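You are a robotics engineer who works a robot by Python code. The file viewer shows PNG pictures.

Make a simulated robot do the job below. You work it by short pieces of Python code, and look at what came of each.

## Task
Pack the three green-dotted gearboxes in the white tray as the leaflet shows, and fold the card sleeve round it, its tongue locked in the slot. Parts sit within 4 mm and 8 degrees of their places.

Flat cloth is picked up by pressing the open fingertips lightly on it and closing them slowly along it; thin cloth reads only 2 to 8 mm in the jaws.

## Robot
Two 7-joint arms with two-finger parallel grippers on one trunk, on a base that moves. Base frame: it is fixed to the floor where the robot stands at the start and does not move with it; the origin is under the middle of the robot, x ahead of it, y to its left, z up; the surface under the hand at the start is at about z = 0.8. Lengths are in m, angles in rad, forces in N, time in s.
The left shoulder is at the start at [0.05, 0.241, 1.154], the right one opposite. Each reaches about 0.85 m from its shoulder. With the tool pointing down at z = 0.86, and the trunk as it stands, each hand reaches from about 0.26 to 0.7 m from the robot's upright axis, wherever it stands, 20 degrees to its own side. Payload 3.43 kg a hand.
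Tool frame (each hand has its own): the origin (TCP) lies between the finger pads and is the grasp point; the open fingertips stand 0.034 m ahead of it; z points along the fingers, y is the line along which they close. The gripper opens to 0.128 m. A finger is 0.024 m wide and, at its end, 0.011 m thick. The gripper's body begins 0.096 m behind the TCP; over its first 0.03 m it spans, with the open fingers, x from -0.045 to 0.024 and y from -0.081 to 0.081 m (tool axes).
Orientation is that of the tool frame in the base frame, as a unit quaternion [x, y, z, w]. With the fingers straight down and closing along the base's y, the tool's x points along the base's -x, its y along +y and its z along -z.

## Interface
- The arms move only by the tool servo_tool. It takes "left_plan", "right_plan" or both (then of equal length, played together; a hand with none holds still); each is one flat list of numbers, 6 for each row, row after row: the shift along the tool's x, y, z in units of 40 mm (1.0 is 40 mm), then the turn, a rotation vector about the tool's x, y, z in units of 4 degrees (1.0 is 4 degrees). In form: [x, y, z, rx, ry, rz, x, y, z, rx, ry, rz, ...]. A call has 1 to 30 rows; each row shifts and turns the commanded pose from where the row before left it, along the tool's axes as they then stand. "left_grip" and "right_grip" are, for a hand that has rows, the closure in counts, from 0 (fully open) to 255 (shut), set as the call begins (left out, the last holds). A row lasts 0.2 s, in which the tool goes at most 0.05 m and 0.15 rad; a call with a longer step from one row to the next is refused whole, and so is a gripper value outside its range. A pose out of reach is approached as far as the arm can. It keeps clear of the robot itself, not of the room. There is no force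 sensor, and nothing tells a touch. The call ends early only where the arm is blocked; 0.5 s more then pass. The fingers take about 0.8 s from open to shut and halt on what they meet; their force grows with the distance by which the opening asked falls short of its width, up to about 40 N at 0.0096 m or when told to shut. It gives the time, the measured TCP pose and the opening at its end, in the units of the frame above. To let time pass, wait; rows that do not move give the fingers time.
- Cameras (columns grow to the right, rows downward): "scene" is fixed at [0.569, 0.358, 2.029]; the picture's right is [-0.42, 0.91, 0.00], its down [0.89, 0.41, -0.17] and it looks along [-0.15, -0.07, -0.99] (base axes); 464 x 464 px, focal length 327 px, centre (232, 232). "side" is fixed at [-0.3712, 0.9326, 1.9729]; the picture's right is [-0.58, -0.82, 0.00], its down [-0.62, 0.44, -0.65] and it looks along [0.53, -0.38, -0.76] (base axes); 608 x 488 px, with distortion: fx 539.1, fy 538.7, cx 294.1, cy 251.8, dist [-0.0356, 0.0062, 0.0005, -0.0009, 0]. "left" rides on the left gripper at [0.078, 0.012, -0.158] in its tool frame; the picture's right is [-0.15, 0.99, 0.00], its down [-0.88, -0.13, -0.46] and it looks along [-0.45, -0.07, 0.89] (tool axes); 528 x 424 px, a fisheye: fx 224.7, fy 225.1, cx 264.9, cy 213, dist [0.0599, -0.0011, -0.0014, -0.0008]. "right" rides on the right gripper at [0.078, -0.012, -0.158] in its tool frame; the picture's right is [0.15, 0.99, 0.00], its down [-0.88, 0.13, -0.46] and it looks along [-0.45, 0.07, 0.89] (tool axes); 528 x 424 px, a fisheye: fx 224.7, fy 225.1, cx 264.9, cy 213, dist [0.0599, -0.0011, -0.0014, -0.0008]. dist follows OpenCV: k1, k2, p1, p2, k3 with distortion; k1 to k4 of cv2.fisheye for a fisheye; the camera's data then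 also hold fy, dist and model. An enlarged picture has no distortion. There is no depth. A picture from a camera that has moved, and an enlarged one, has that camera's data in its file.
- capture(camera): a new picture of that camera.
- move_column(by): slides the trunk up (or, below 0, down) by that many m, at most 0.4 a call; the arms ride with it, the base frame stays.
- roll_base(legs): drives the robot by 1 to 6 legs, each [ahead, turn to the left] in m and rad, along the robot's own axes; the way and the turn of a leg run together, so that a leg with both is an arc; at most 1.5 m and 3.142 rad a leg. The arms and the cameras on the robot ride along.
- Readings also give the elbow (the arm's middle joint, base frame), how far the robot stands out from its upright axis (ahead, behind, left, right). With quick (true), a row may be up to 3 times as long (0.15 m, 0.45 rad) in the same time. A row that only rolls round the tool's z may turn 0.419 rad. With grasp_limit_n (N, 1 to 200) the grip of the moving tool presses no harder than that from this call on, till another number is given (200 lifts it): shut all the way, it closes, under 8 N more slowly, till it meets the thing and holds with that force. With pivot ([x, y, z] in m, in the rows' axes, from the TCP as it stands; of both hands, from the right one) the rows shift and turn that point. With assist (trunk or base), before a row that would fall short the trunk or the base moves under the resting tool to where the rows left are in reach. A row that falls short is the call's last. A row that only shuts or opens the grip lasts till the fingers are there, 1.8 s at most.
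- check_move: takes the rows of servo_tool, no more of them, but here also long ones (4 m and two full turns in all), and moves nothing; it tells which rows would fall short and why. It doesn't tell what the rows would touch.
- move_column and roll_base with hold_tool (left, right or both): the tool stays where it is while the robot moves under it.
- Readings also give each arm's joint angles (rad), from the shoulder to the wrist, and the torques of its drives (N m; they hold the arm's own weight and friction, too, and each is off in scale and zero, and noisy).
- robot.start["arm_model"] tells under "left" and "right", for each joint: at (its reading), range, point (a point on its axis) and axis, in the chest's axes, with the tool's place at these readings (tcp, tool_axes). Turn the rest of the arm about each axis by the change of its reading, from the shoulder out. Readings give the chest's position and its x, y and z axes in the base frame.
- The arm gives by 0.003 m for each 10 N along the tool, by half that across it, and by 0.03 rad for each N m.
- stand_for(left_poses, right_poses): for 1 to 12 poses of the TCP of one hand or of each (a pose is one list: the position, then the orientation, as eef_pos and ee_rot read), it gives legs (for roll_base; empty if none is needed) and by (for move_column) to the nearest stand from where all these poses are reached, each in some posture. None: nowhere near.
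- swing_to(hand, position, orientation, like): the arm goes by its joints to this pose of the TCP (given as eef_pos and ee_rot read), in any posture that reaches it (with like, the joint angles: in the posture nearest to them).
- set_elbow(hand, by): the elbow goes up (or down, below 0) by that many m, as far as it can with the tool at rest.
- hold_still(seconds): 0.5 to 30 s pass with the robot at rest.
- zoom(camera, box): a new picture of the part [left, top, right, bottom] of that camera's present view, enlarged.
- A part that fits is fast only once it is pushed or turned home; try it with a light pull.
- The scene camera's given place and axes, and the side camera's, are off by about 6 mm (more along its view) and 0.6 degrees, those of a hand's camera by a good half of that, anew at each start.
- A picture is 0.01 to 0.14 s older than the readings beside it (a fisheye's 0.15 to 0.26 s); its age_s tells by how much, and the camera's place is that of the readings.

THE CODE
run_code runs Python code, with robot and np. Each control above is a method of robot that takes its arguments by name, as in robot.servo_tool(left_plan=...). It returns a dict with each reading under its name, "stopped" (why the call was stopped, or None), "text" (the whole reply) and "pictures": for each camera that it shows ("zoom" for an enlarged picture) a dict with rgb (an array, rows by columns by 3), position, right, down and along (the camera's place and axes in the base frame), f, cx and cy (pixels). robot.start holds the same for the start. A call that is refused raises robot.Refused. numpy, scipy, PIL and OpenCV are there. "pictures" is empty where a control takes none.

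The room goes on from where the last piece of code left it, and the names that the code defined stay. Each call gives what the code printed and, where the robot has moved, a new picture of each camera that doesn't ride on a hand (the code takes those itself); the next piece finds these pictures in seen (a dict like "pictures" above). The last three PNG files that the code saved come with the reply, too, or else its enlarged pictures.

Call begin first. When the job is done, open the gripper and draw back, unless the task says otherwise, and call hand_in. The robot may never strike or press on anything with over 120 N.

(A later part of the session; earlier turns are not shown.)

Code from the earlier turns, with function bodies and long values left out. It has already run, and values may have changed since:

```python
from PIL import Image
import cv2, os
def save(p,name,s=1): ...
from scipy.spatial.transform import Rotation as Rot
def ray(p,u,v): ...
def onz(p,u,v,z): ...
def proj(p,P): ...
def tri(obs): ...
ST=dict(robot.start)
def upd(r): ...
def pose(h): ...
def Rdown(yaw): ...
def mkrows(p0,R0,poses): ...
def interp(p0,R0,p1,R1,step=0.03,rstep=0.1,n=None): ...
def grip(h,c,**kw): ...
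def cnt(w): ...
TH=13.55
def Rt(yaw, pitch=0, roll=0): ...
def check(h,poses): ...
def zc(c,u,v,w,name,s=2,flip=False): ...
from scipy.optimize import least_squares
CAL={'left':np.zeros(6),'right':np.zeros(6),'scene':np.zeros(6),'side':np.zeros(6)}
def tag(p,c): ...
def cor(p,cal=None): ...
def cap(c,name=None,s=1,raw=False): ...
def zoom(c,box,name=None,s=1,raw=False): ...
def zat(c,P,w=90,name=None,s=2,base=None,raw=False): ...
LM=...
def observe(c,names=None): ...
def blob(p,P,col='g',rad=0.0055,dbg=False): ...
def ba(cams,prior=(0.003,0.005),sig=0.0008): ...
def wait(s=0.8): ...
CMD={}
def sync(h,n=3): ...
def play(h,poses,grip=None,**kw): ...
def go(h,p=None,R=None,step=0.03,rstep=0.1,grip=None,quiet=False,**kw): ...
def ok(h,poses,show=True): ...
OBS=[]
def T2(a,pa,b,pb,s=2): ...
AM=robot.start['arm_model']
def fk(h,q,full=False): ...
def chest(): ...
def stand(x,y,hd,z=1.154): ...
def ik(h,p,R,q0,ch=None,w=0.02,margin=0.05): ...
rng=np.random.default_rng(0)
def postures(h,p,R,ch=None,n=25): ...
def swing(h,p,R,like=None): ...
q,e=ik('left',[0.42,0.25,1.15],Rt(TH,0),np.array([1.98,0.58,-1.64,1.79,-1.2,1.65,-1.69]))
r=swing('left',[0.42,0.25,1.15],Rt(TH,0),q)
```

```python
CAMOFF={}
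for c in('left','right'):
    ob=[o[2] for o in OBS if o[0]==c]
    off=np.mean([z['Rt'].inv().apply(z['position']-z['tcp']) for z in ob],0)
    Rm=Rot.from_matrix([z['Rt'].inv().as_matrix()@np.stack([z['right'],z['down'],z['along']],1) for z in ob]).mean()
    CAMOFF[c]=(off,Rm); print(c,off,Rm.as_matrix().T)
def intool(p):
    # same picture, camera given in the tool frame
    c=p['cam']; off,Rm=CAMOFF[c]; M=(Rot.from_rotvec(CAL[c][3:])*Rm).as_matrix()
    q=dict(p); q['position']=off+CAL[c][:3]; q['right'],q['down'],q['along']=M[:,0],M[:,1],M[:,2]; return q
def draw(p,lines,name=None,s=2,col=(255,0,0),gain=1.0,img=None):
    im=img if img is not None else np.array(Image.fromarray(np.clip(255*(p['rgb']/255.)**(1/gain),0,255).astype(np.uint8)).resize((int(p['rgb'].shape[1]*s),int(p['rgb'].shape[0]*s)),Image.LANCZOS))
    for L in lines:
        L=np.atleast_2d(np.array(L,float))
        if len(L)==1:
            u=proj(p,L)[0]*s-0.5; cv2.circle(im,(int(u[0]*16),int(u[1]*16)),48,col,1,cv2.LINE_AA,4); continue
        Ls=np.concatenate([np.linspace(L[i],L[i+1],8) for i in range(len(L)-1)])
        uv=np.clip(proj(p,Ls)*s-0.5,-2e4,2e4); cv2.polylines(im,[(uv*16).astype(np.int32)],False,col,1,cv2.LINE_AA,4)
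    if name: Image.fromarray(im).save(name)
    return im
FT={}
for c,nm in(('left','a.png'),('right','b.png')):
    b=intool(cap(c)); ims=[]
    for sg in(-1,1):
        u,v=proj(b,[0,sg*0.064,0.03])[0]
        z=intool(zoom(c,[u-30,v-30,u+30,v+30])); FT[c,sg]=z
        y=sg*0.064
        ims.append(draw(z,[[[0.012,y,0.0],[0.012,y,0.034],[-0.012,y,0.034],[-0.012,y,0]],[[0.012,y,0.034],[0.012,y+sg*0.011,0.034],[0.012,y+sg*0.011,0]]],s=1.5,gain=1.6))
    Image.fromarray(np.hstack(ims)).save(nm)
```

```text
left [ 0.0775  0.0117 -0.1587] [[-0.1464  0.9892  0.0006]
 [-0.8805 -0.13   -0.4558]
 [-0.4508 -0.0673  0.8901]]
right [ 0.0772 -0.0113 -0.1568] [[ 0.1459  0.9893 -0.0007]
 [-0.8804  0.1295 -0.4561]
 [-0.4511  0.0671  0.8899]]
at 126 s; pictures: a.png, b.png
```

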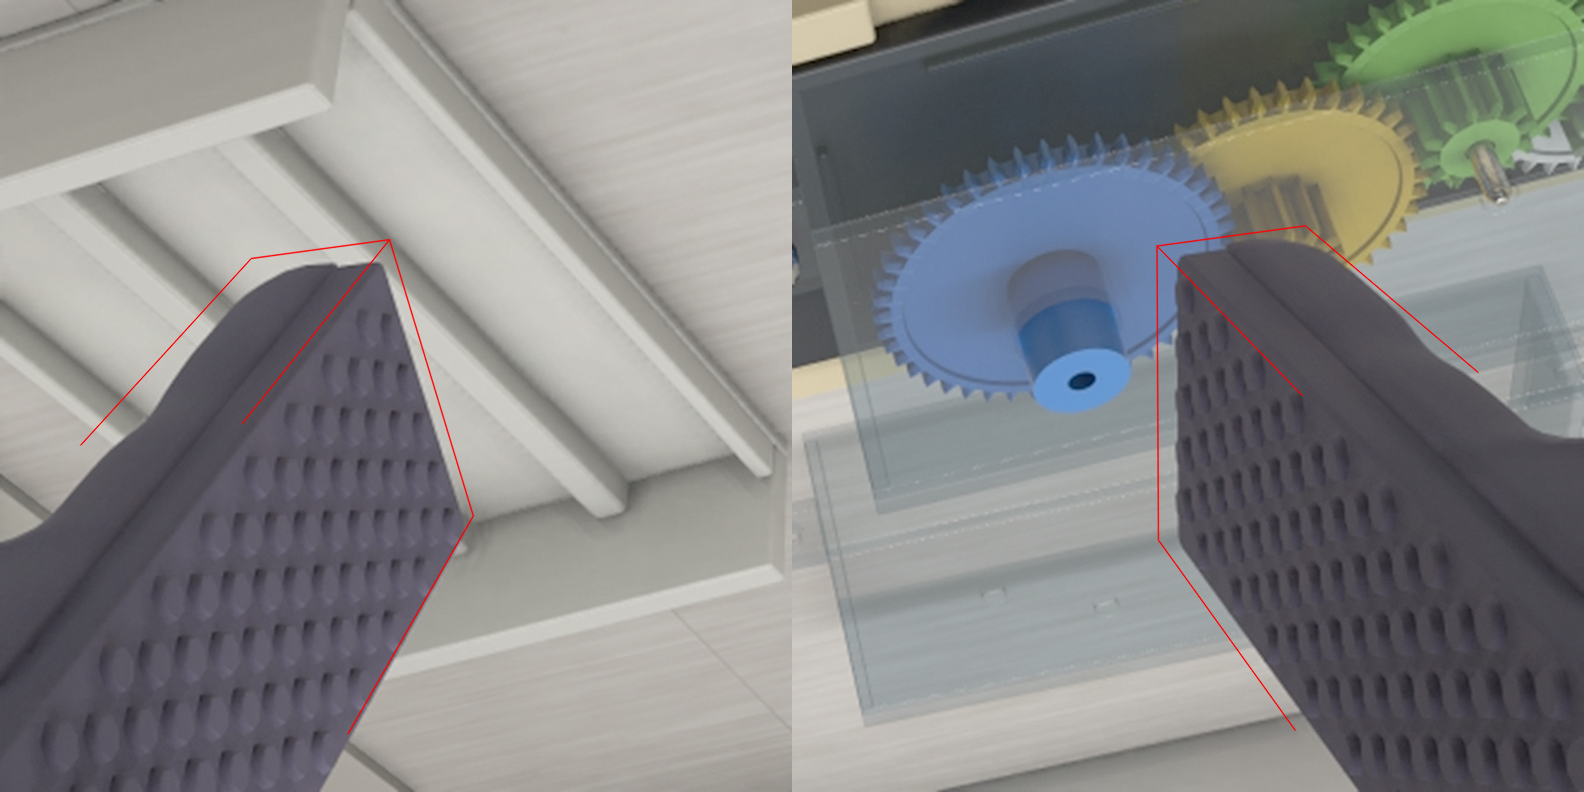

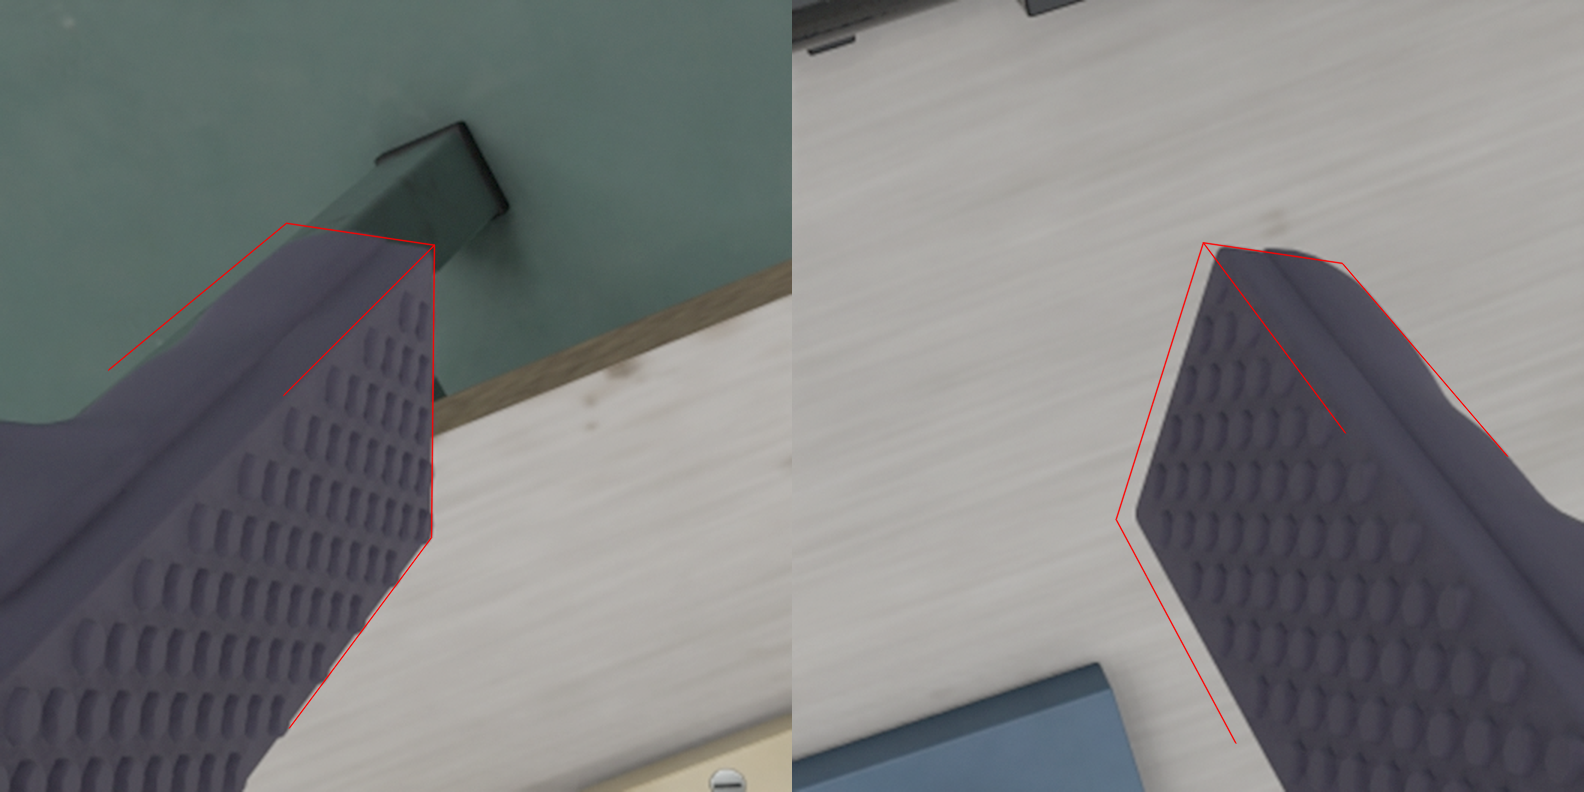

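```python
FOBS=[('left',-1,(381,264),(464,527)),('left',1,(1180-792,258),(1181-792,543)),('right',-1,(433,248),(431,540)),('right',1,(1219-792,250),(1136-792,516))]
def ba2():
    cams=['right','left']; ob=[o for o in OBS if o[0] in cams]; names=sorted({o[1] for o in ob}); sig=0.0008
    def res(x):
        out=[]
        for c,k,z,o in ob:
            cal=x[6*cams.index(c):6*cams.index(c)+6]; P=x[12+3*names.index(k):][:3]
            oo,d=ray(cor(z,cal),*o); out+=list(((P-oo)-d*((P-oo)@d))/sig)
        hw,ho=x[-2:]
        for c,sg,a,b in FOBS:
            cal=x[6*cams.index(c):6*cams.index(c)+6]; off,Rm=CAMOFF[c]; M=(Rot.from_rotvec(cal[3:])*Rm).as_matrix()
            q=dict(FT[c,sg]); q['position']=off+cal[:3]; q['right'],q['down'],q['along']=M.T
            for uv,xx in((a,hw),(b,-hw)):
                oo,d=ray(q,uv[0]/1.5,uv[1]/1.5); P=np.array([xx,sg*ho,0.034]); out+=list(((P-oo)-d*((P-oo)@d))/0.0005)
        out+=[(hw-0.012)/0.0005,(ho-0.064)/0.0005]
        for i in range(2): out+=list(x[6*i:6*i+3]/0.002)+list(x[6*i+3:6*i+6]/0.004)
        return np.array(out)
    x0=np.concatenate([CAL[c] for c in cams]+[LM[k] for k in names]+[[0.012,0.064]])
    s=least_squares(res,x0,x_scale=0.001)
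    for i,c in enumerate(cams): CAL[c]=s.x[6*i:6*i+6]; print(c,CAL[c][:3]*1e3,np.degrees(CAL[c][3:]))
    for j,k in enumerate(names): LM[k]=s.x[12+3*j:][:3]; print(k,LM[k])
    print(s.x[-2:],res(s.x)[:3*len(ob)].std()*0.8)
ba2()
go('left',[0.46,-0.12,0.90],Rt(TH,0)); wait()
Ga=zat('left',LM['g1']+[0.015,0.003,-0.01],150,'a.png',2); draw(Ga,[],'a.png',gain=1.8)
go('left',[0.45,-0.09,0.92],Rt(TH-80,20)); wait()
Gc=zat('left',LM['g1']+[0.015,0.003,-0.01],150,'b.png',2); draw(Gc,[],'b.png',gain=1.8);
```

```text
right [-0.3443  0.4058 -2.8574] [ 0.0868 -0.0526 -0.2414]
left [-0.6394 -0.1994 -0.758 ] [-0.1352  0.1491 -0.2653]
g1 [ 0.4293 -0.1295  0.8261]
g2 [ 0.5823 -0.0176  0.8249]
g3 [ 0.769  -0.0583  0.8234]
y [ 0.3836 -0.2998  0.8261]
[0.0117 0.0647] 0.5990455241089109
left at [ 0.4617 -0.121   0.9009] err mm [ 1.7 -1.   0.9] rot deg [-0.27  0.31 -0.11] w 0.128
left at [ 0.4498 -0.0908  0.9215] err mm [-0.2 -0.8  1.5] rot deg [-0.03 -0.1  -0.08] w 0.128
at 133 s; pictures: scene, side, a.png, b.png
```

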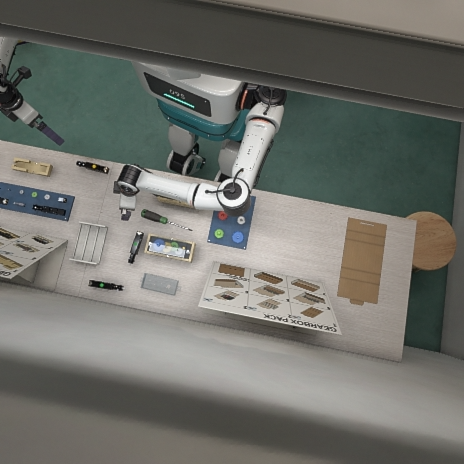

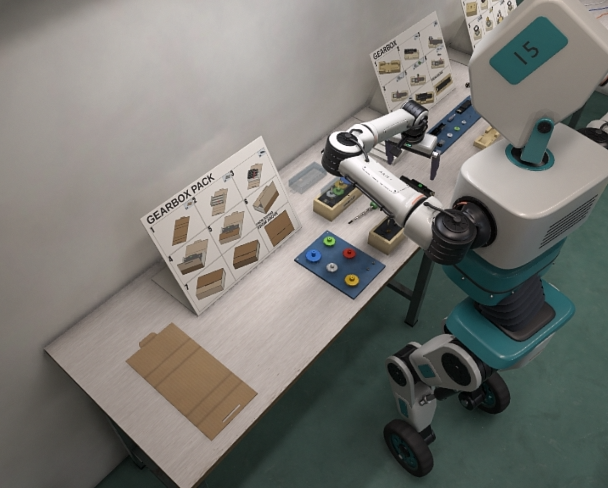

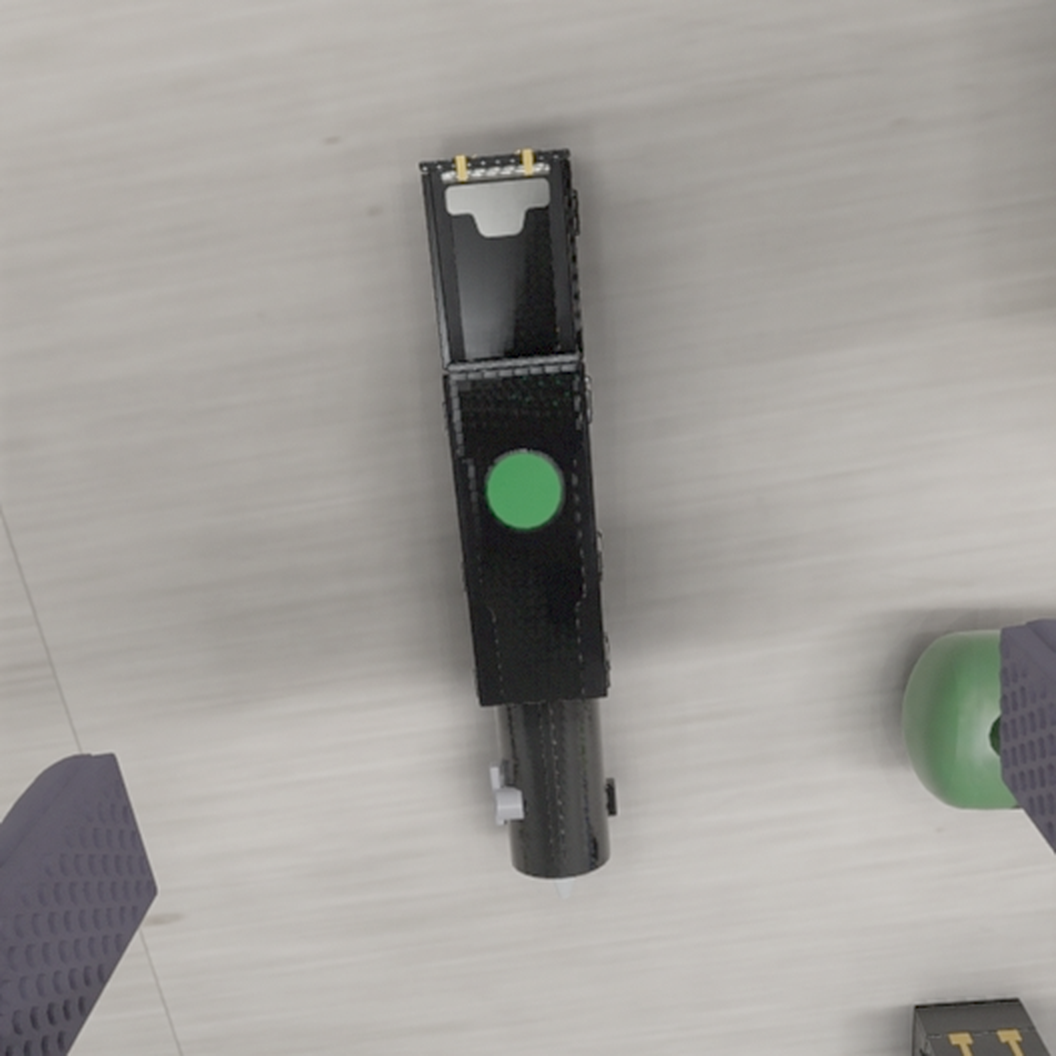

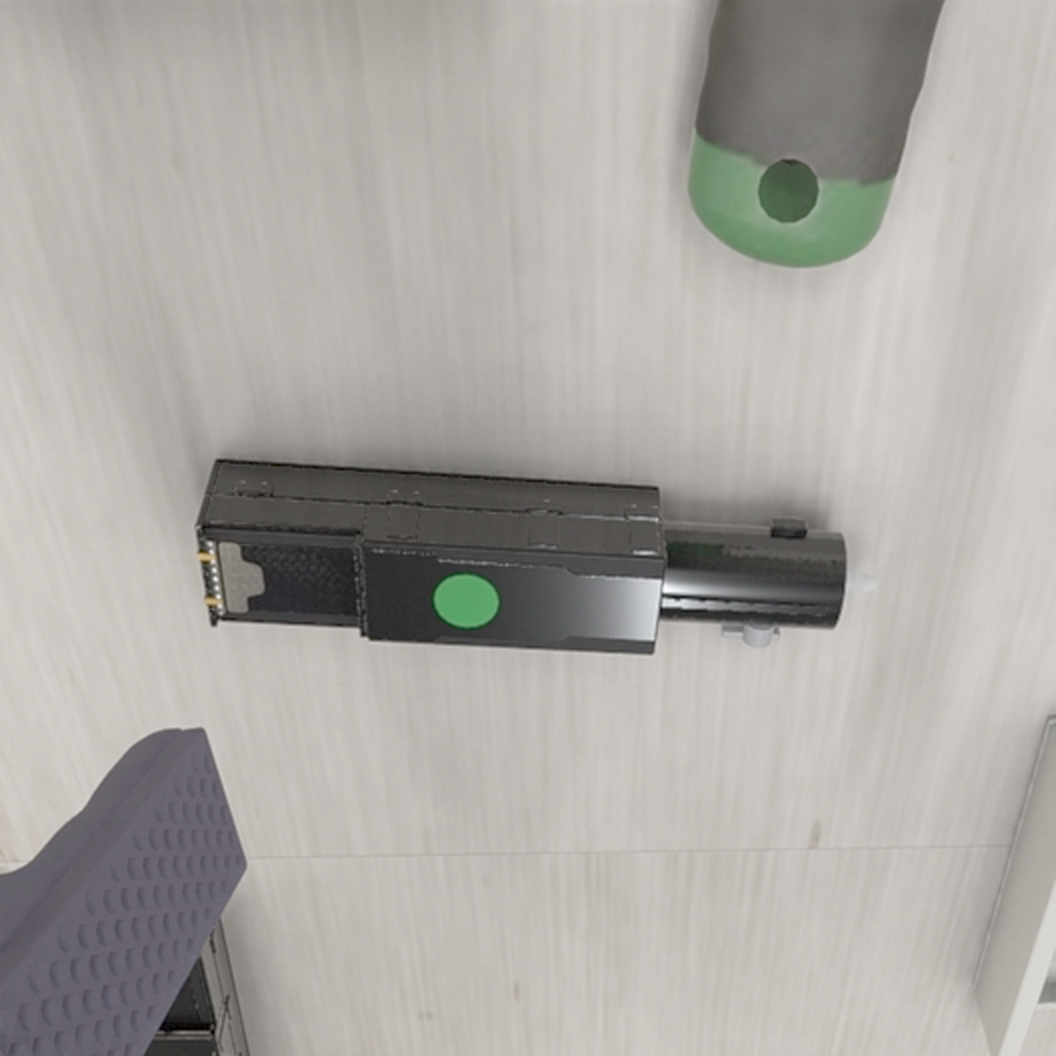

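```python
gp={}
for k,(a,b) in dict(dot=((525,489),(466,601)),fL=((607,695),(665,560)),fR=((481,705),(654,653)),mR=((444,375),(369,639)),mL=((585,364),(366,541)),rR=((419,163),(212,626)),rL=((570,150),(197,526)),noz=((564,897),(877,583)),spot=((168,917),(816,832))).items():
    X,e=T2(Ga,a,Gc,b); gp[k]=X; print(k,X,np.round(e[0]*1e3,1))
a_=(gp['fL']+gp['fR']-gp['rL']-gp['rR']); a_[2]=0; a_/=np.linalg.norm(a_); b_=np.cross([0,0,1],a_); print(np.degrees(np.arctan2(a_[1],a_[0])))
for k,X in gp.items(): print(k,np.round([(X-gp['dot'])@a_*1e3,(X-gp['dot'])@b_*1e3,X[2]*1e3],1))
for k,a in dict(b_r=(217,460),b_f=(658,487)).items():
    o,d=ray(Gc,a[0]/2,a[1]/2); t=((gp['dot']+b_*0.011-o)@b_)/(d@b_); X=o+t*d; print(k,np.round([(X-gp['dot'])@a_*1e3,(X-gp['dot'])@b_*1e3,X[2]*1e3],1))
```

```text
dot [ 0.4288 -0.1296  0.8251] 0.6
fL [ 0.4633 -0.1123  0.824 ] 0.6
fR [ 0.4674 -0.1345  0.8234] 0.6
mR [ 0.4124 -0.1439  0.8237] 0.5
mL [ 0.4088 -0.1217  0.8238] 0.7
rR [ 0.3827 -0.1495  0.8217] 0.6
rL [ 0.3789 -0.1269  0.8222] 0.7
noz [ 0.5101 -0.1157  0.8114] 0.4
spot [ 0.5296 -0.1984  0.7985] 0.7
9.904741464927838
dot [  0.    0.  825.1]
fL [ 36.9  11.1 824. ]
fR [ 37.2 -11.4 823.4]
mR [-18.7 -11.3 823.7]
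mL [-18.3  11.3 823.8]
rR [-48.9 -11.6 821.7]
rL [-48.7  11.3 822.2]
noz [ 82.5  -0.3 811.4]
spot [ 87.4 -85.1 798.5]
b_r [-48.1  11.  799.6]
b_f [ 37.5  11.  799.3]
at 133 s; pictures: none, as the robot has not moved
```

```python
ZT=0.7997
go('left',[0.44,0.0,1.02],Rt(TH-30,0),quiet=True)
P=[([0.40,0.25,1.10],Rt(TH,0)),([0.22,0.52,1.05],Rt(TH+70,0)),([0.12,0.56,1.0],Rt(TH+90,-10))]
print(ok('left',P))
for p,R in P: go('left',p,R)
wait(); Lb=cap('left','a.png',2); cap('right','b.png',2); print(ST['text'])
zoom('side',[330,180,608,488],'c.png',1.6);
```

```text
left hand would fall short: row 2, 3 (row 2: joint 6 at its end (1 is at the shoulder); short by 0.138 m and 0.506 rad; another posture of the arm reaches the last pose; with assist the robot looks for a place from which the rows are in reach)
False
left at [0.4013 0.2535 1.0982] err mm [ 1.3  3.5 -1.8] rot deg [-0.57 -0.07 -0.34] w 0.128
SHORT t: 139.7
left_eef_pos: [0.2978, 0.4074, 1.0712]
left_ee_rot: [-0.453, 0.891, -0.003, 0.0]
left_grip_width: 0.128
left_joint angles: [2.203, 1.56, -1.67, 2.124, -1.264, 2.011, -1.569]
left_joint torques: [4.07, -7.6, 7.17, -0.77, 0.17, 0.13, 0.04]
left_elbow: [0.0702, 0.5506, 1.1697]
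left hand out of reach, approached as far as the arm can: row 8 (row 8: joint 6 at its end (1 is at the shoulder); short by 0.013 m and 0.052 rad)
right_eef_pos: [0.3613, -0.4186, 1.0199]
right_ee_rot: [0.143, 0.99, -0.001, -0.002]
right_grip_width: 0.1281
right_joint angles: [1.588, 1.452, -1.267, 1.962, -1.442, 1.869, -2.323]
right_joint torques: [6.33, -1.53, 7.55, -2.06, 0.07, 0.08, 0.11]
right_elbow: [0.1038, -0.5477, 1.1715]
left joints allow a turn about the tool's z of: [1.396, -4.538]
trunk travel left (down, up): [-0.331, 0.07]
robot x, y, heading: [-0.0023, -0.0029, 0.006]
stands out: [0.41, 0.28, 0.612, 0.608]
chest position: [-0.0001, -0.0002, 1.1595]
chest axes: [[1.0, 0.0, -0.0001], [0.0, 1.0, 0.0], [0.0001, 0.0, 1.0]]
Traceback (most recent call last):
  File "code25", line 6, in <module>
    for p,R in P: go('left',p,R)
                  ~~^^^^^^^^^^^^
  File "code15", line 23, in go
    r=play(h,interp(p0,R0,p,R,step,rstep),grip,**kw)
  File "code15", line 18, in play
    print('SHORT',r['text']); CMD[h]=pose(h); raise RuntimeError('move fell short')
                                              ^^^^^^^^^^^^^^^^^^^^^^^^^^^^^^^^^^^^^
RuntimeError: move fell short
at 140 s; pictures: scene, side
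```

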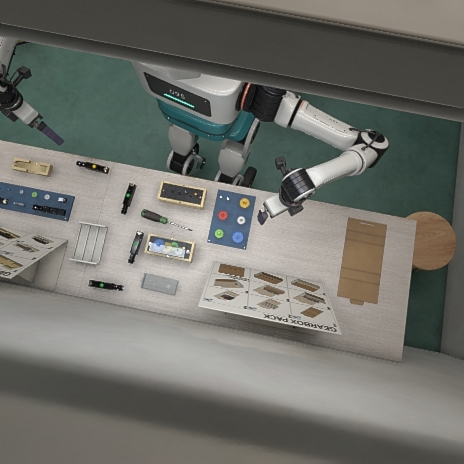

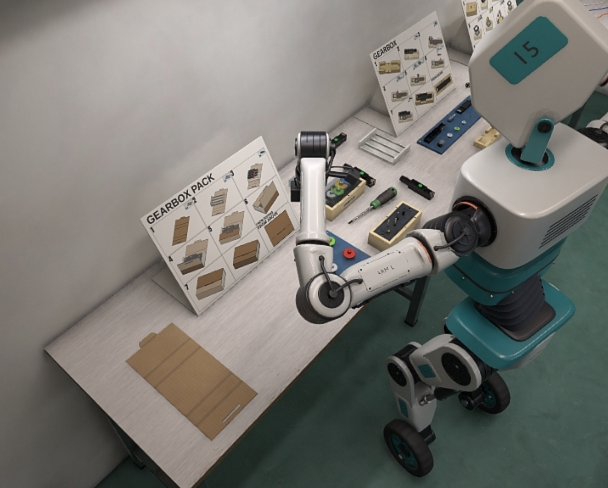

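```python
def play(h,poses,grip=None,chk=True,**kw):
    p0,R0=CMD[h]
    rows=mkrows(p0,R0,poses)
    for i in range(0,len(rows),30):
        a={h+'_plan':[float(x) for x in np.concatenate(rows[i:i+30])]}
        if chk:
            t=robot.check_move(**a)['text']
            if 'every row' not in t: print(t); raise RuntimeError('would fall short')
        if grip is not None: a[h+'_grip']=int(grip)
        r=upd(robot.servo_tool(**a,**kw))
        CMD[h]=poses[min(i+29,len(poses)-1)]
        if r['stopped'] or 'out of reach' in r['text'] or np.linalg.norm(pose(h)[0]-CMD[h][0])>0.012:
            print('SHORT',r['text']); CMD[h]=pose(h); raise RuntimeError('move fell short')
    return r
go('left',[0.25,0.50,0.96],Rt(TH+55,0))
go('left',[0.15,0.58,0.95],Rt(TH+70,-10))
wait(); Lb=cap('left','a.png',2); cap('right','b.png',2)
zoom('side',[330,180,608,488],'c.png',1.6);
```

```text
left at [0.2504 0.5006 0.9589] err mm [ 0.4  0.6 -1.1] rot deg [ 0.    0.   -0.15] w 0.128
left at [0.1487 0.5802 0.9489] err mm [-1.3  0.2 -1.1] rot deg [ 0.09  0.07 -0.15] w 0.128
at 144 s; pictures: scene, side, a.png, b.png, c.png
```

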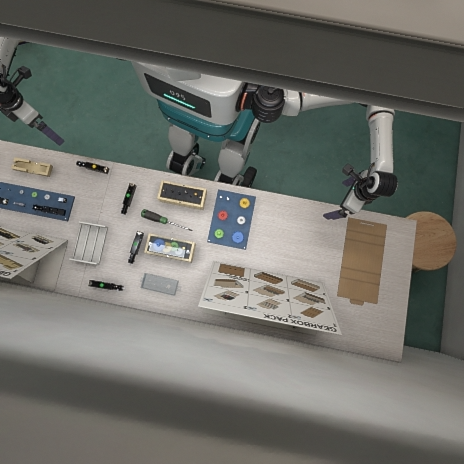

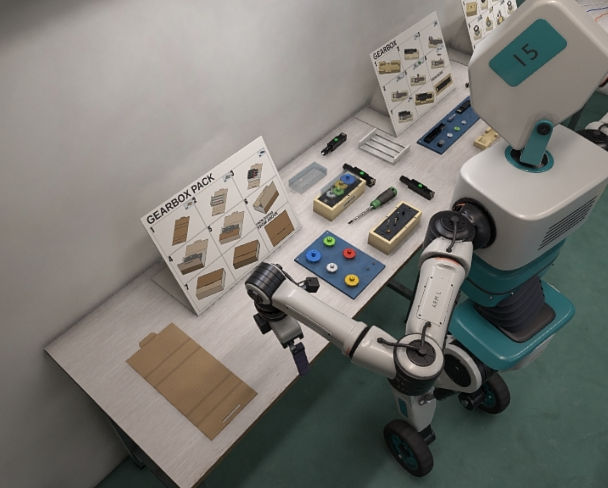

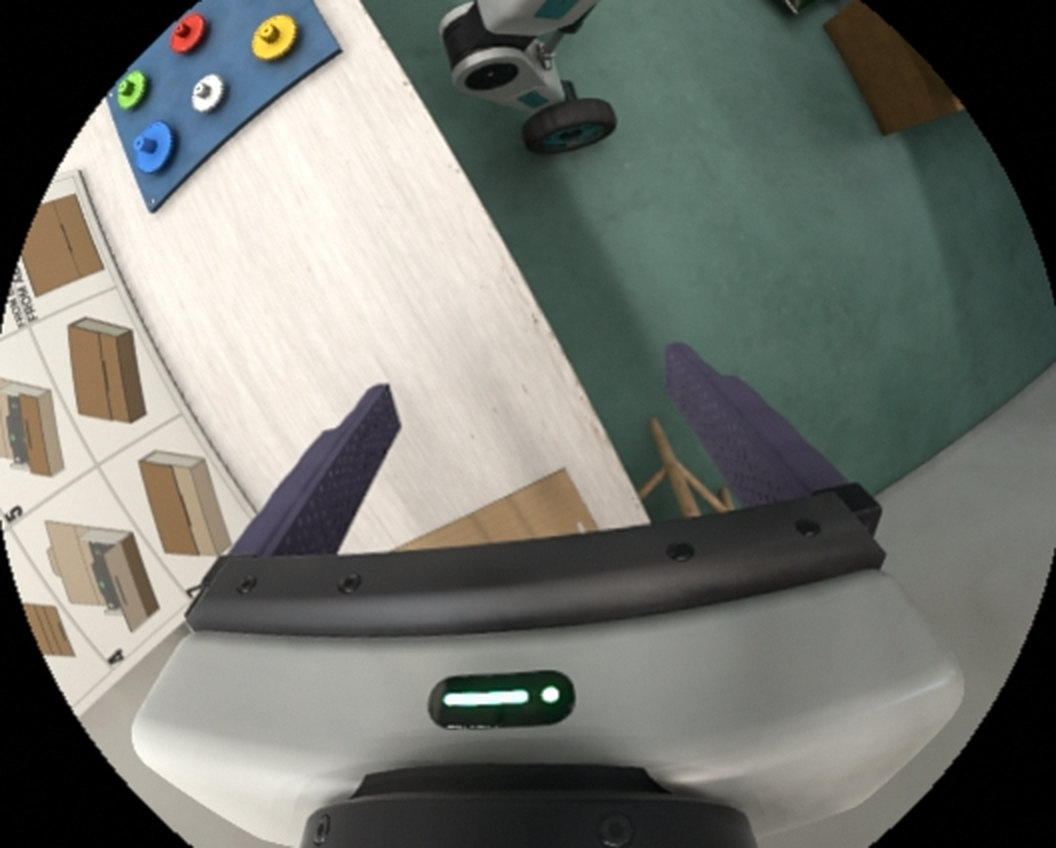

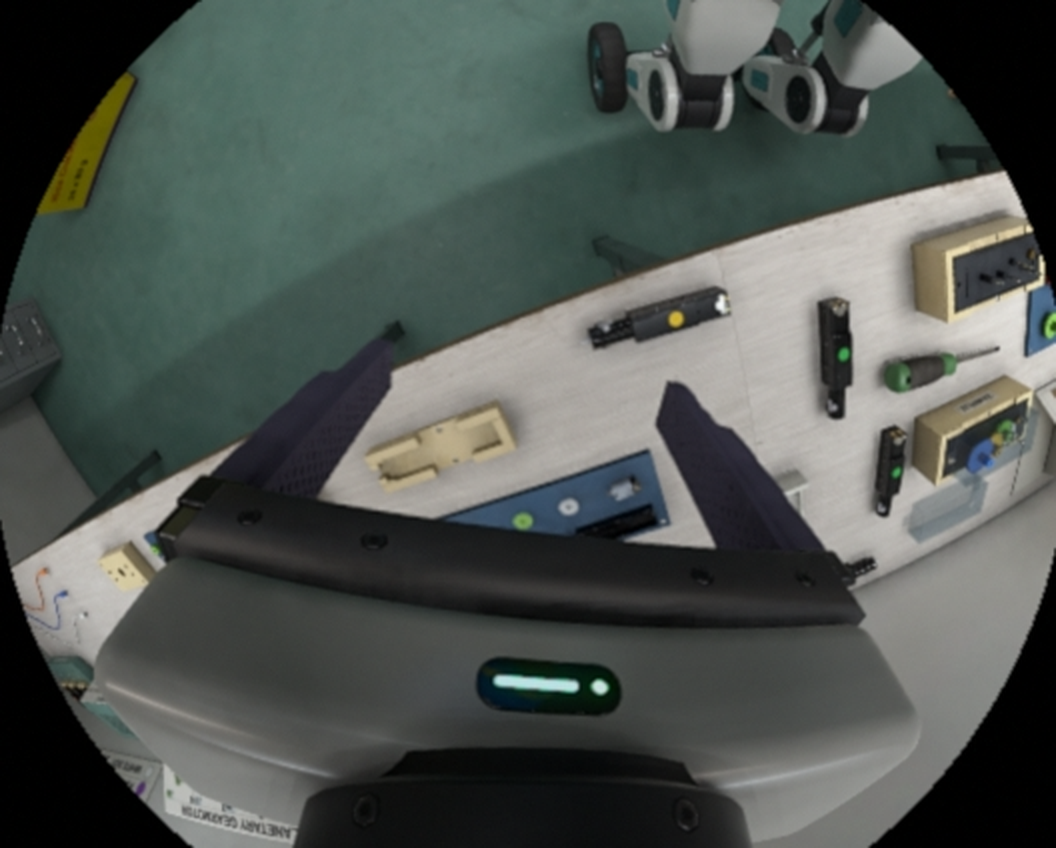

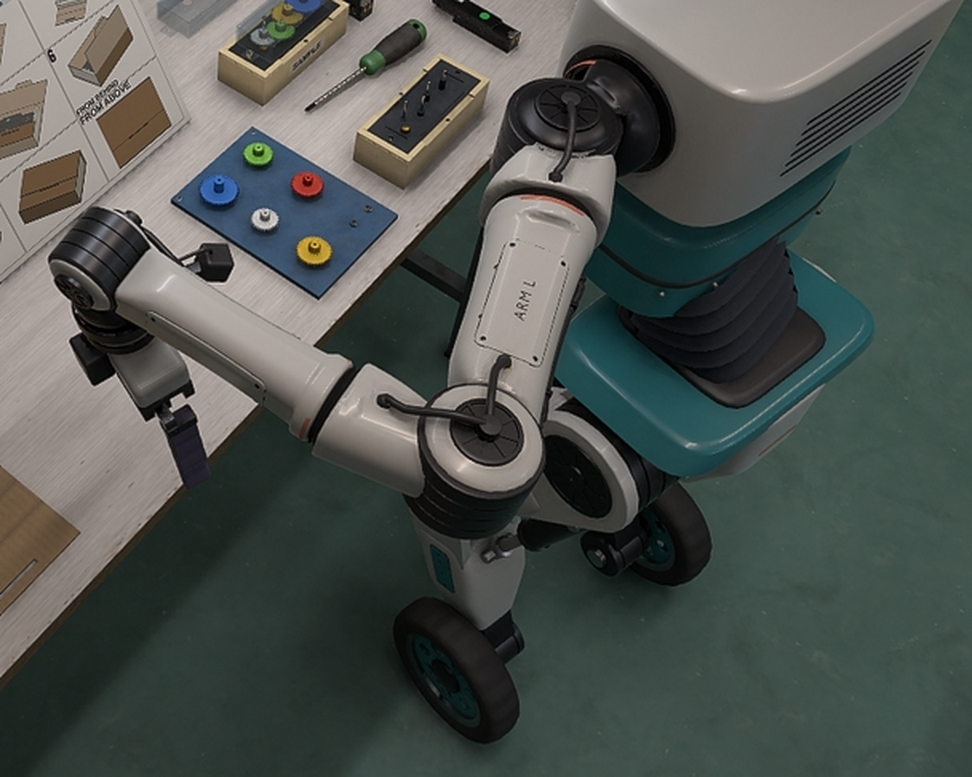

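```python
E=np.array([np.cos(np.radians(TH)),np.sin(np.radians(TH)),0]); L=np.array([-E[1],E[0],0]); UP=np.array([0,0,1.]); O=np.array([0.0468,0.905,0])
def uv(P): return np.round([(P-O)@E,(P-O)@L,P[2]],4)
def W(u,v,z): return O+u*E+v*L+z*UP
print('robot',uv(np.zeros(3)))
for k,a in dict(brown1=(884,135),brown2=(825,18),brown3=(960,112),wall1=(880,490),wall2=(1050,365),stool=(655,420),thing=(795,12),wheel=(570,150)).items(): print(k,uv(onz(Lb,a[0]/2,a[1]/2,0)))
Rb=cap('right')
for k,a in dict(leg1=(600,242),leg2=(395,327),leg3=(942,152),sign=(135,75),sign2=(85,210),wheelR=(605,70)).items(): print(k,uv(onz(Rb,a[0]/2,a[1]/2,0)))
go('left',[0.20,0.68,0.97],Rt(TH+60,15)); wait(); Sa=cap('left','a.png',2)
go('left',[0.0,0.62,0.97],Rt(TH+130,35)); wait(); Lc=cap('left','b.png',2)
```

```text
robot [-0.2575 -0.8688  0.    ]
brown1 [-1.1167 -0.3779  0.    ]
brown2 [-1.1163 -0.7534  0.    ]
brown3 [-1.5121 -0.3656  0.    ]
wall1 [-0.7296  0.6407  0.    ]
wall2 [-1.7262  0.6393  0.    ]
stool [-0.1195  0.0527  0.    ]
thing [-1.0231 -0.7923  0.    ]
wheel [-0.2329 -0.6529  0.    ]
leg1 [ 0.0589 -1.196   0.    ]
leg2 [ 0.0649 -1.7885  0.    ]
leg3 [ 0.0668 -0.0321  0.    ]
sign [-1.0335 -2.2224  0.    ]
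sign2 [-0.797  -2.6331  0.    ]
wheelR [-0.3486 -1.0334  0.    ]
left at [0.2007 0.6797 0.9698] err mm [ 0.7 -0.3 -0.2] rot deg [ 0.21  0.57 -0.54] w 0.128
left at [-0.0003  0.6191  0.9704] err mm [-0.3 -0.9  0.4] rot deg [ 0.1   0.04 -0.13] w 0.128
at 150 s; pictures: scene, side, a.png, b.png
```

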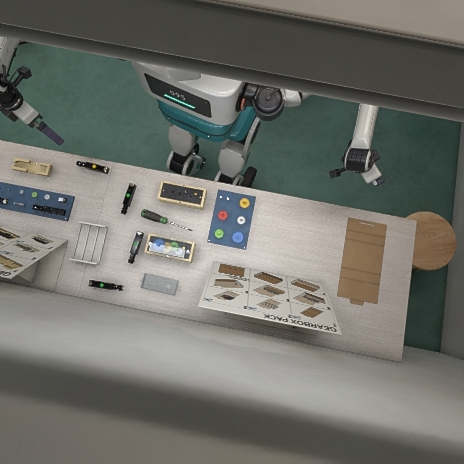

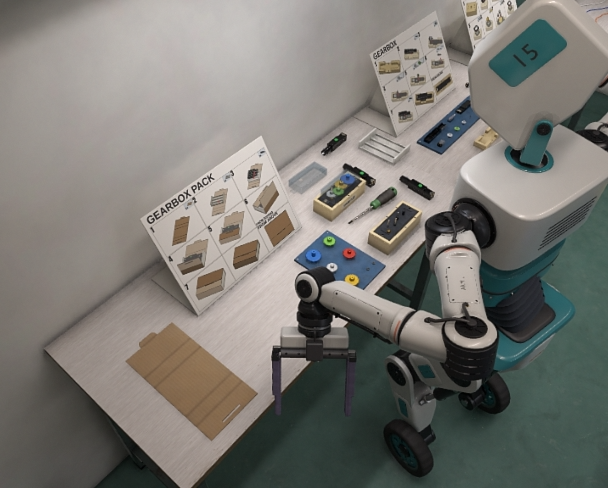

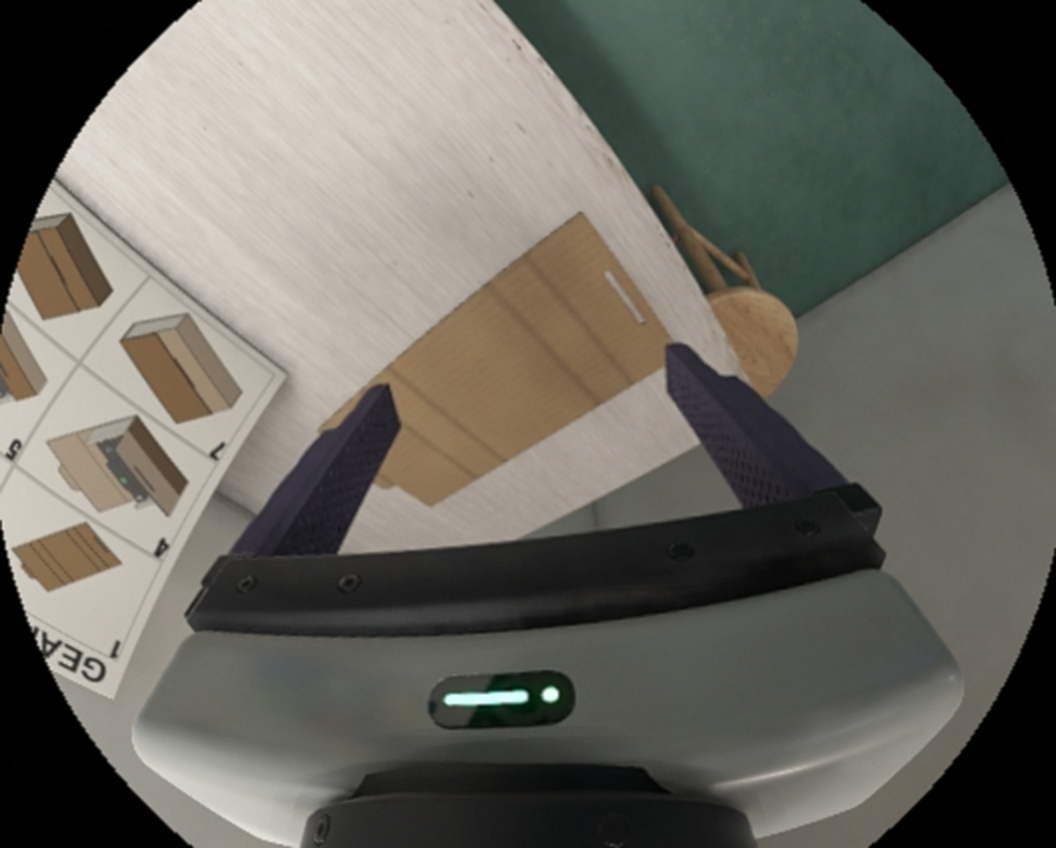

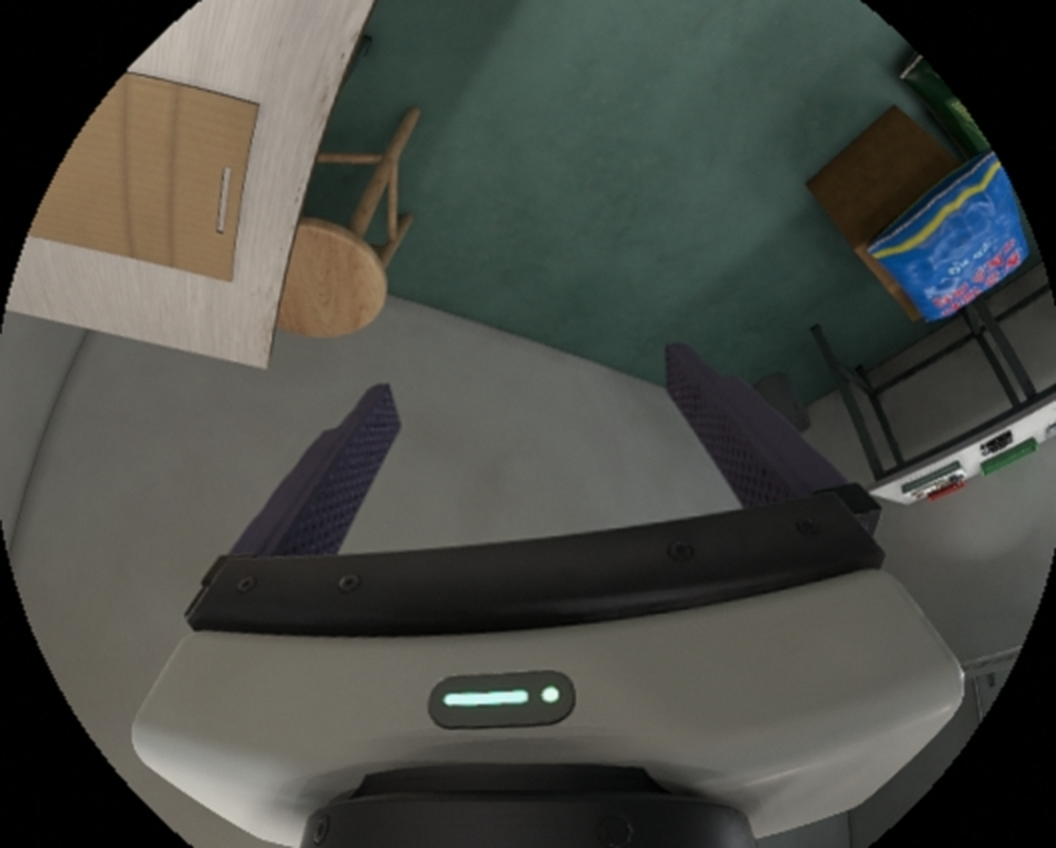

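```python
for k,a in dict(b1=(808,184),b2=(897,107),green=(902,76),tleg=(815,327),stool=(416,110)).items(): print(k,uv(onz(Lc,a[0]/2,a[1]/2,0)))
for z in(0.3,0.4,0.5):
  print(z,[uv(onz(Lc,a[0]/2,a[1]/2,z)) for a in[(868,250),(995,155),(925,320)]])
go('left',[0.18,0.68,0.96],Rt(TH+70,10),quiet=True)
go('left',[0.17,0.72,0.90],Rt(TH+50,5)); wait()
b=cap('left'); Sb=zat('left',W(0.08,-0.18,0.8),210,'a.png',2,base=b)
go('left',[0.40,0.79,0.90],Rt(TH+50,15)) if ok('left',[([0.40,0.79,0.90],Rt(TH+50,15))]) else go('left',[0.35,0.76,0.90],Rt(TH+40,20))
wait(); b=cap('left'); Sc=zat('left',W(0.30,-0.18,0.8),200,'b.png',2,base=b); Sd=zat('left',W(0.35,-0.18,0.8),80,'c.png',2,base=b)
```

```text
b1 [-1.1136 -0.3791  0.    ]
b2 [-1.1002 -0.7324  0.    ]
green [-1.023  -0.7899  0.    ]
tleg [-1.8162 -0.0379  0.    ]
stool [-0.1104  0.0547  0.    ]
0.3 [array([-1.1315, -0.4023,  0.3   ]), array([-1.1261, -0.8267,  0.3   ]), array([-1.6798, -0.4434,  0.3   ])]
0.4 [array([-0.9848, -0.4009,  0.4   ]), array([-0.9802, -0.7691,  0.4   ]), array([-1.4606, -0.4366,  0.4   ])]
0.5 [array([-0.8381, -0.3995,  0.5   ]), array([-0.8342, -0.7116,  0.5   ]), array([-1.2414, -0.4297,  0.5   ])]
left at [0.1705 0.7199 0.8995] err mm [ 0.5 -0.1 -0.5] rot deg [ 0.22 -0.11 -0.31] w 0.128
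left at [0.3972 0.7919 0.8971] err mm [-2.8  1.9 -2.9] rot deg [-0.15 -0.1  -0.14] w 0.128
at 158 s; pictures: scene, side, a.png, b.png, c.png
```

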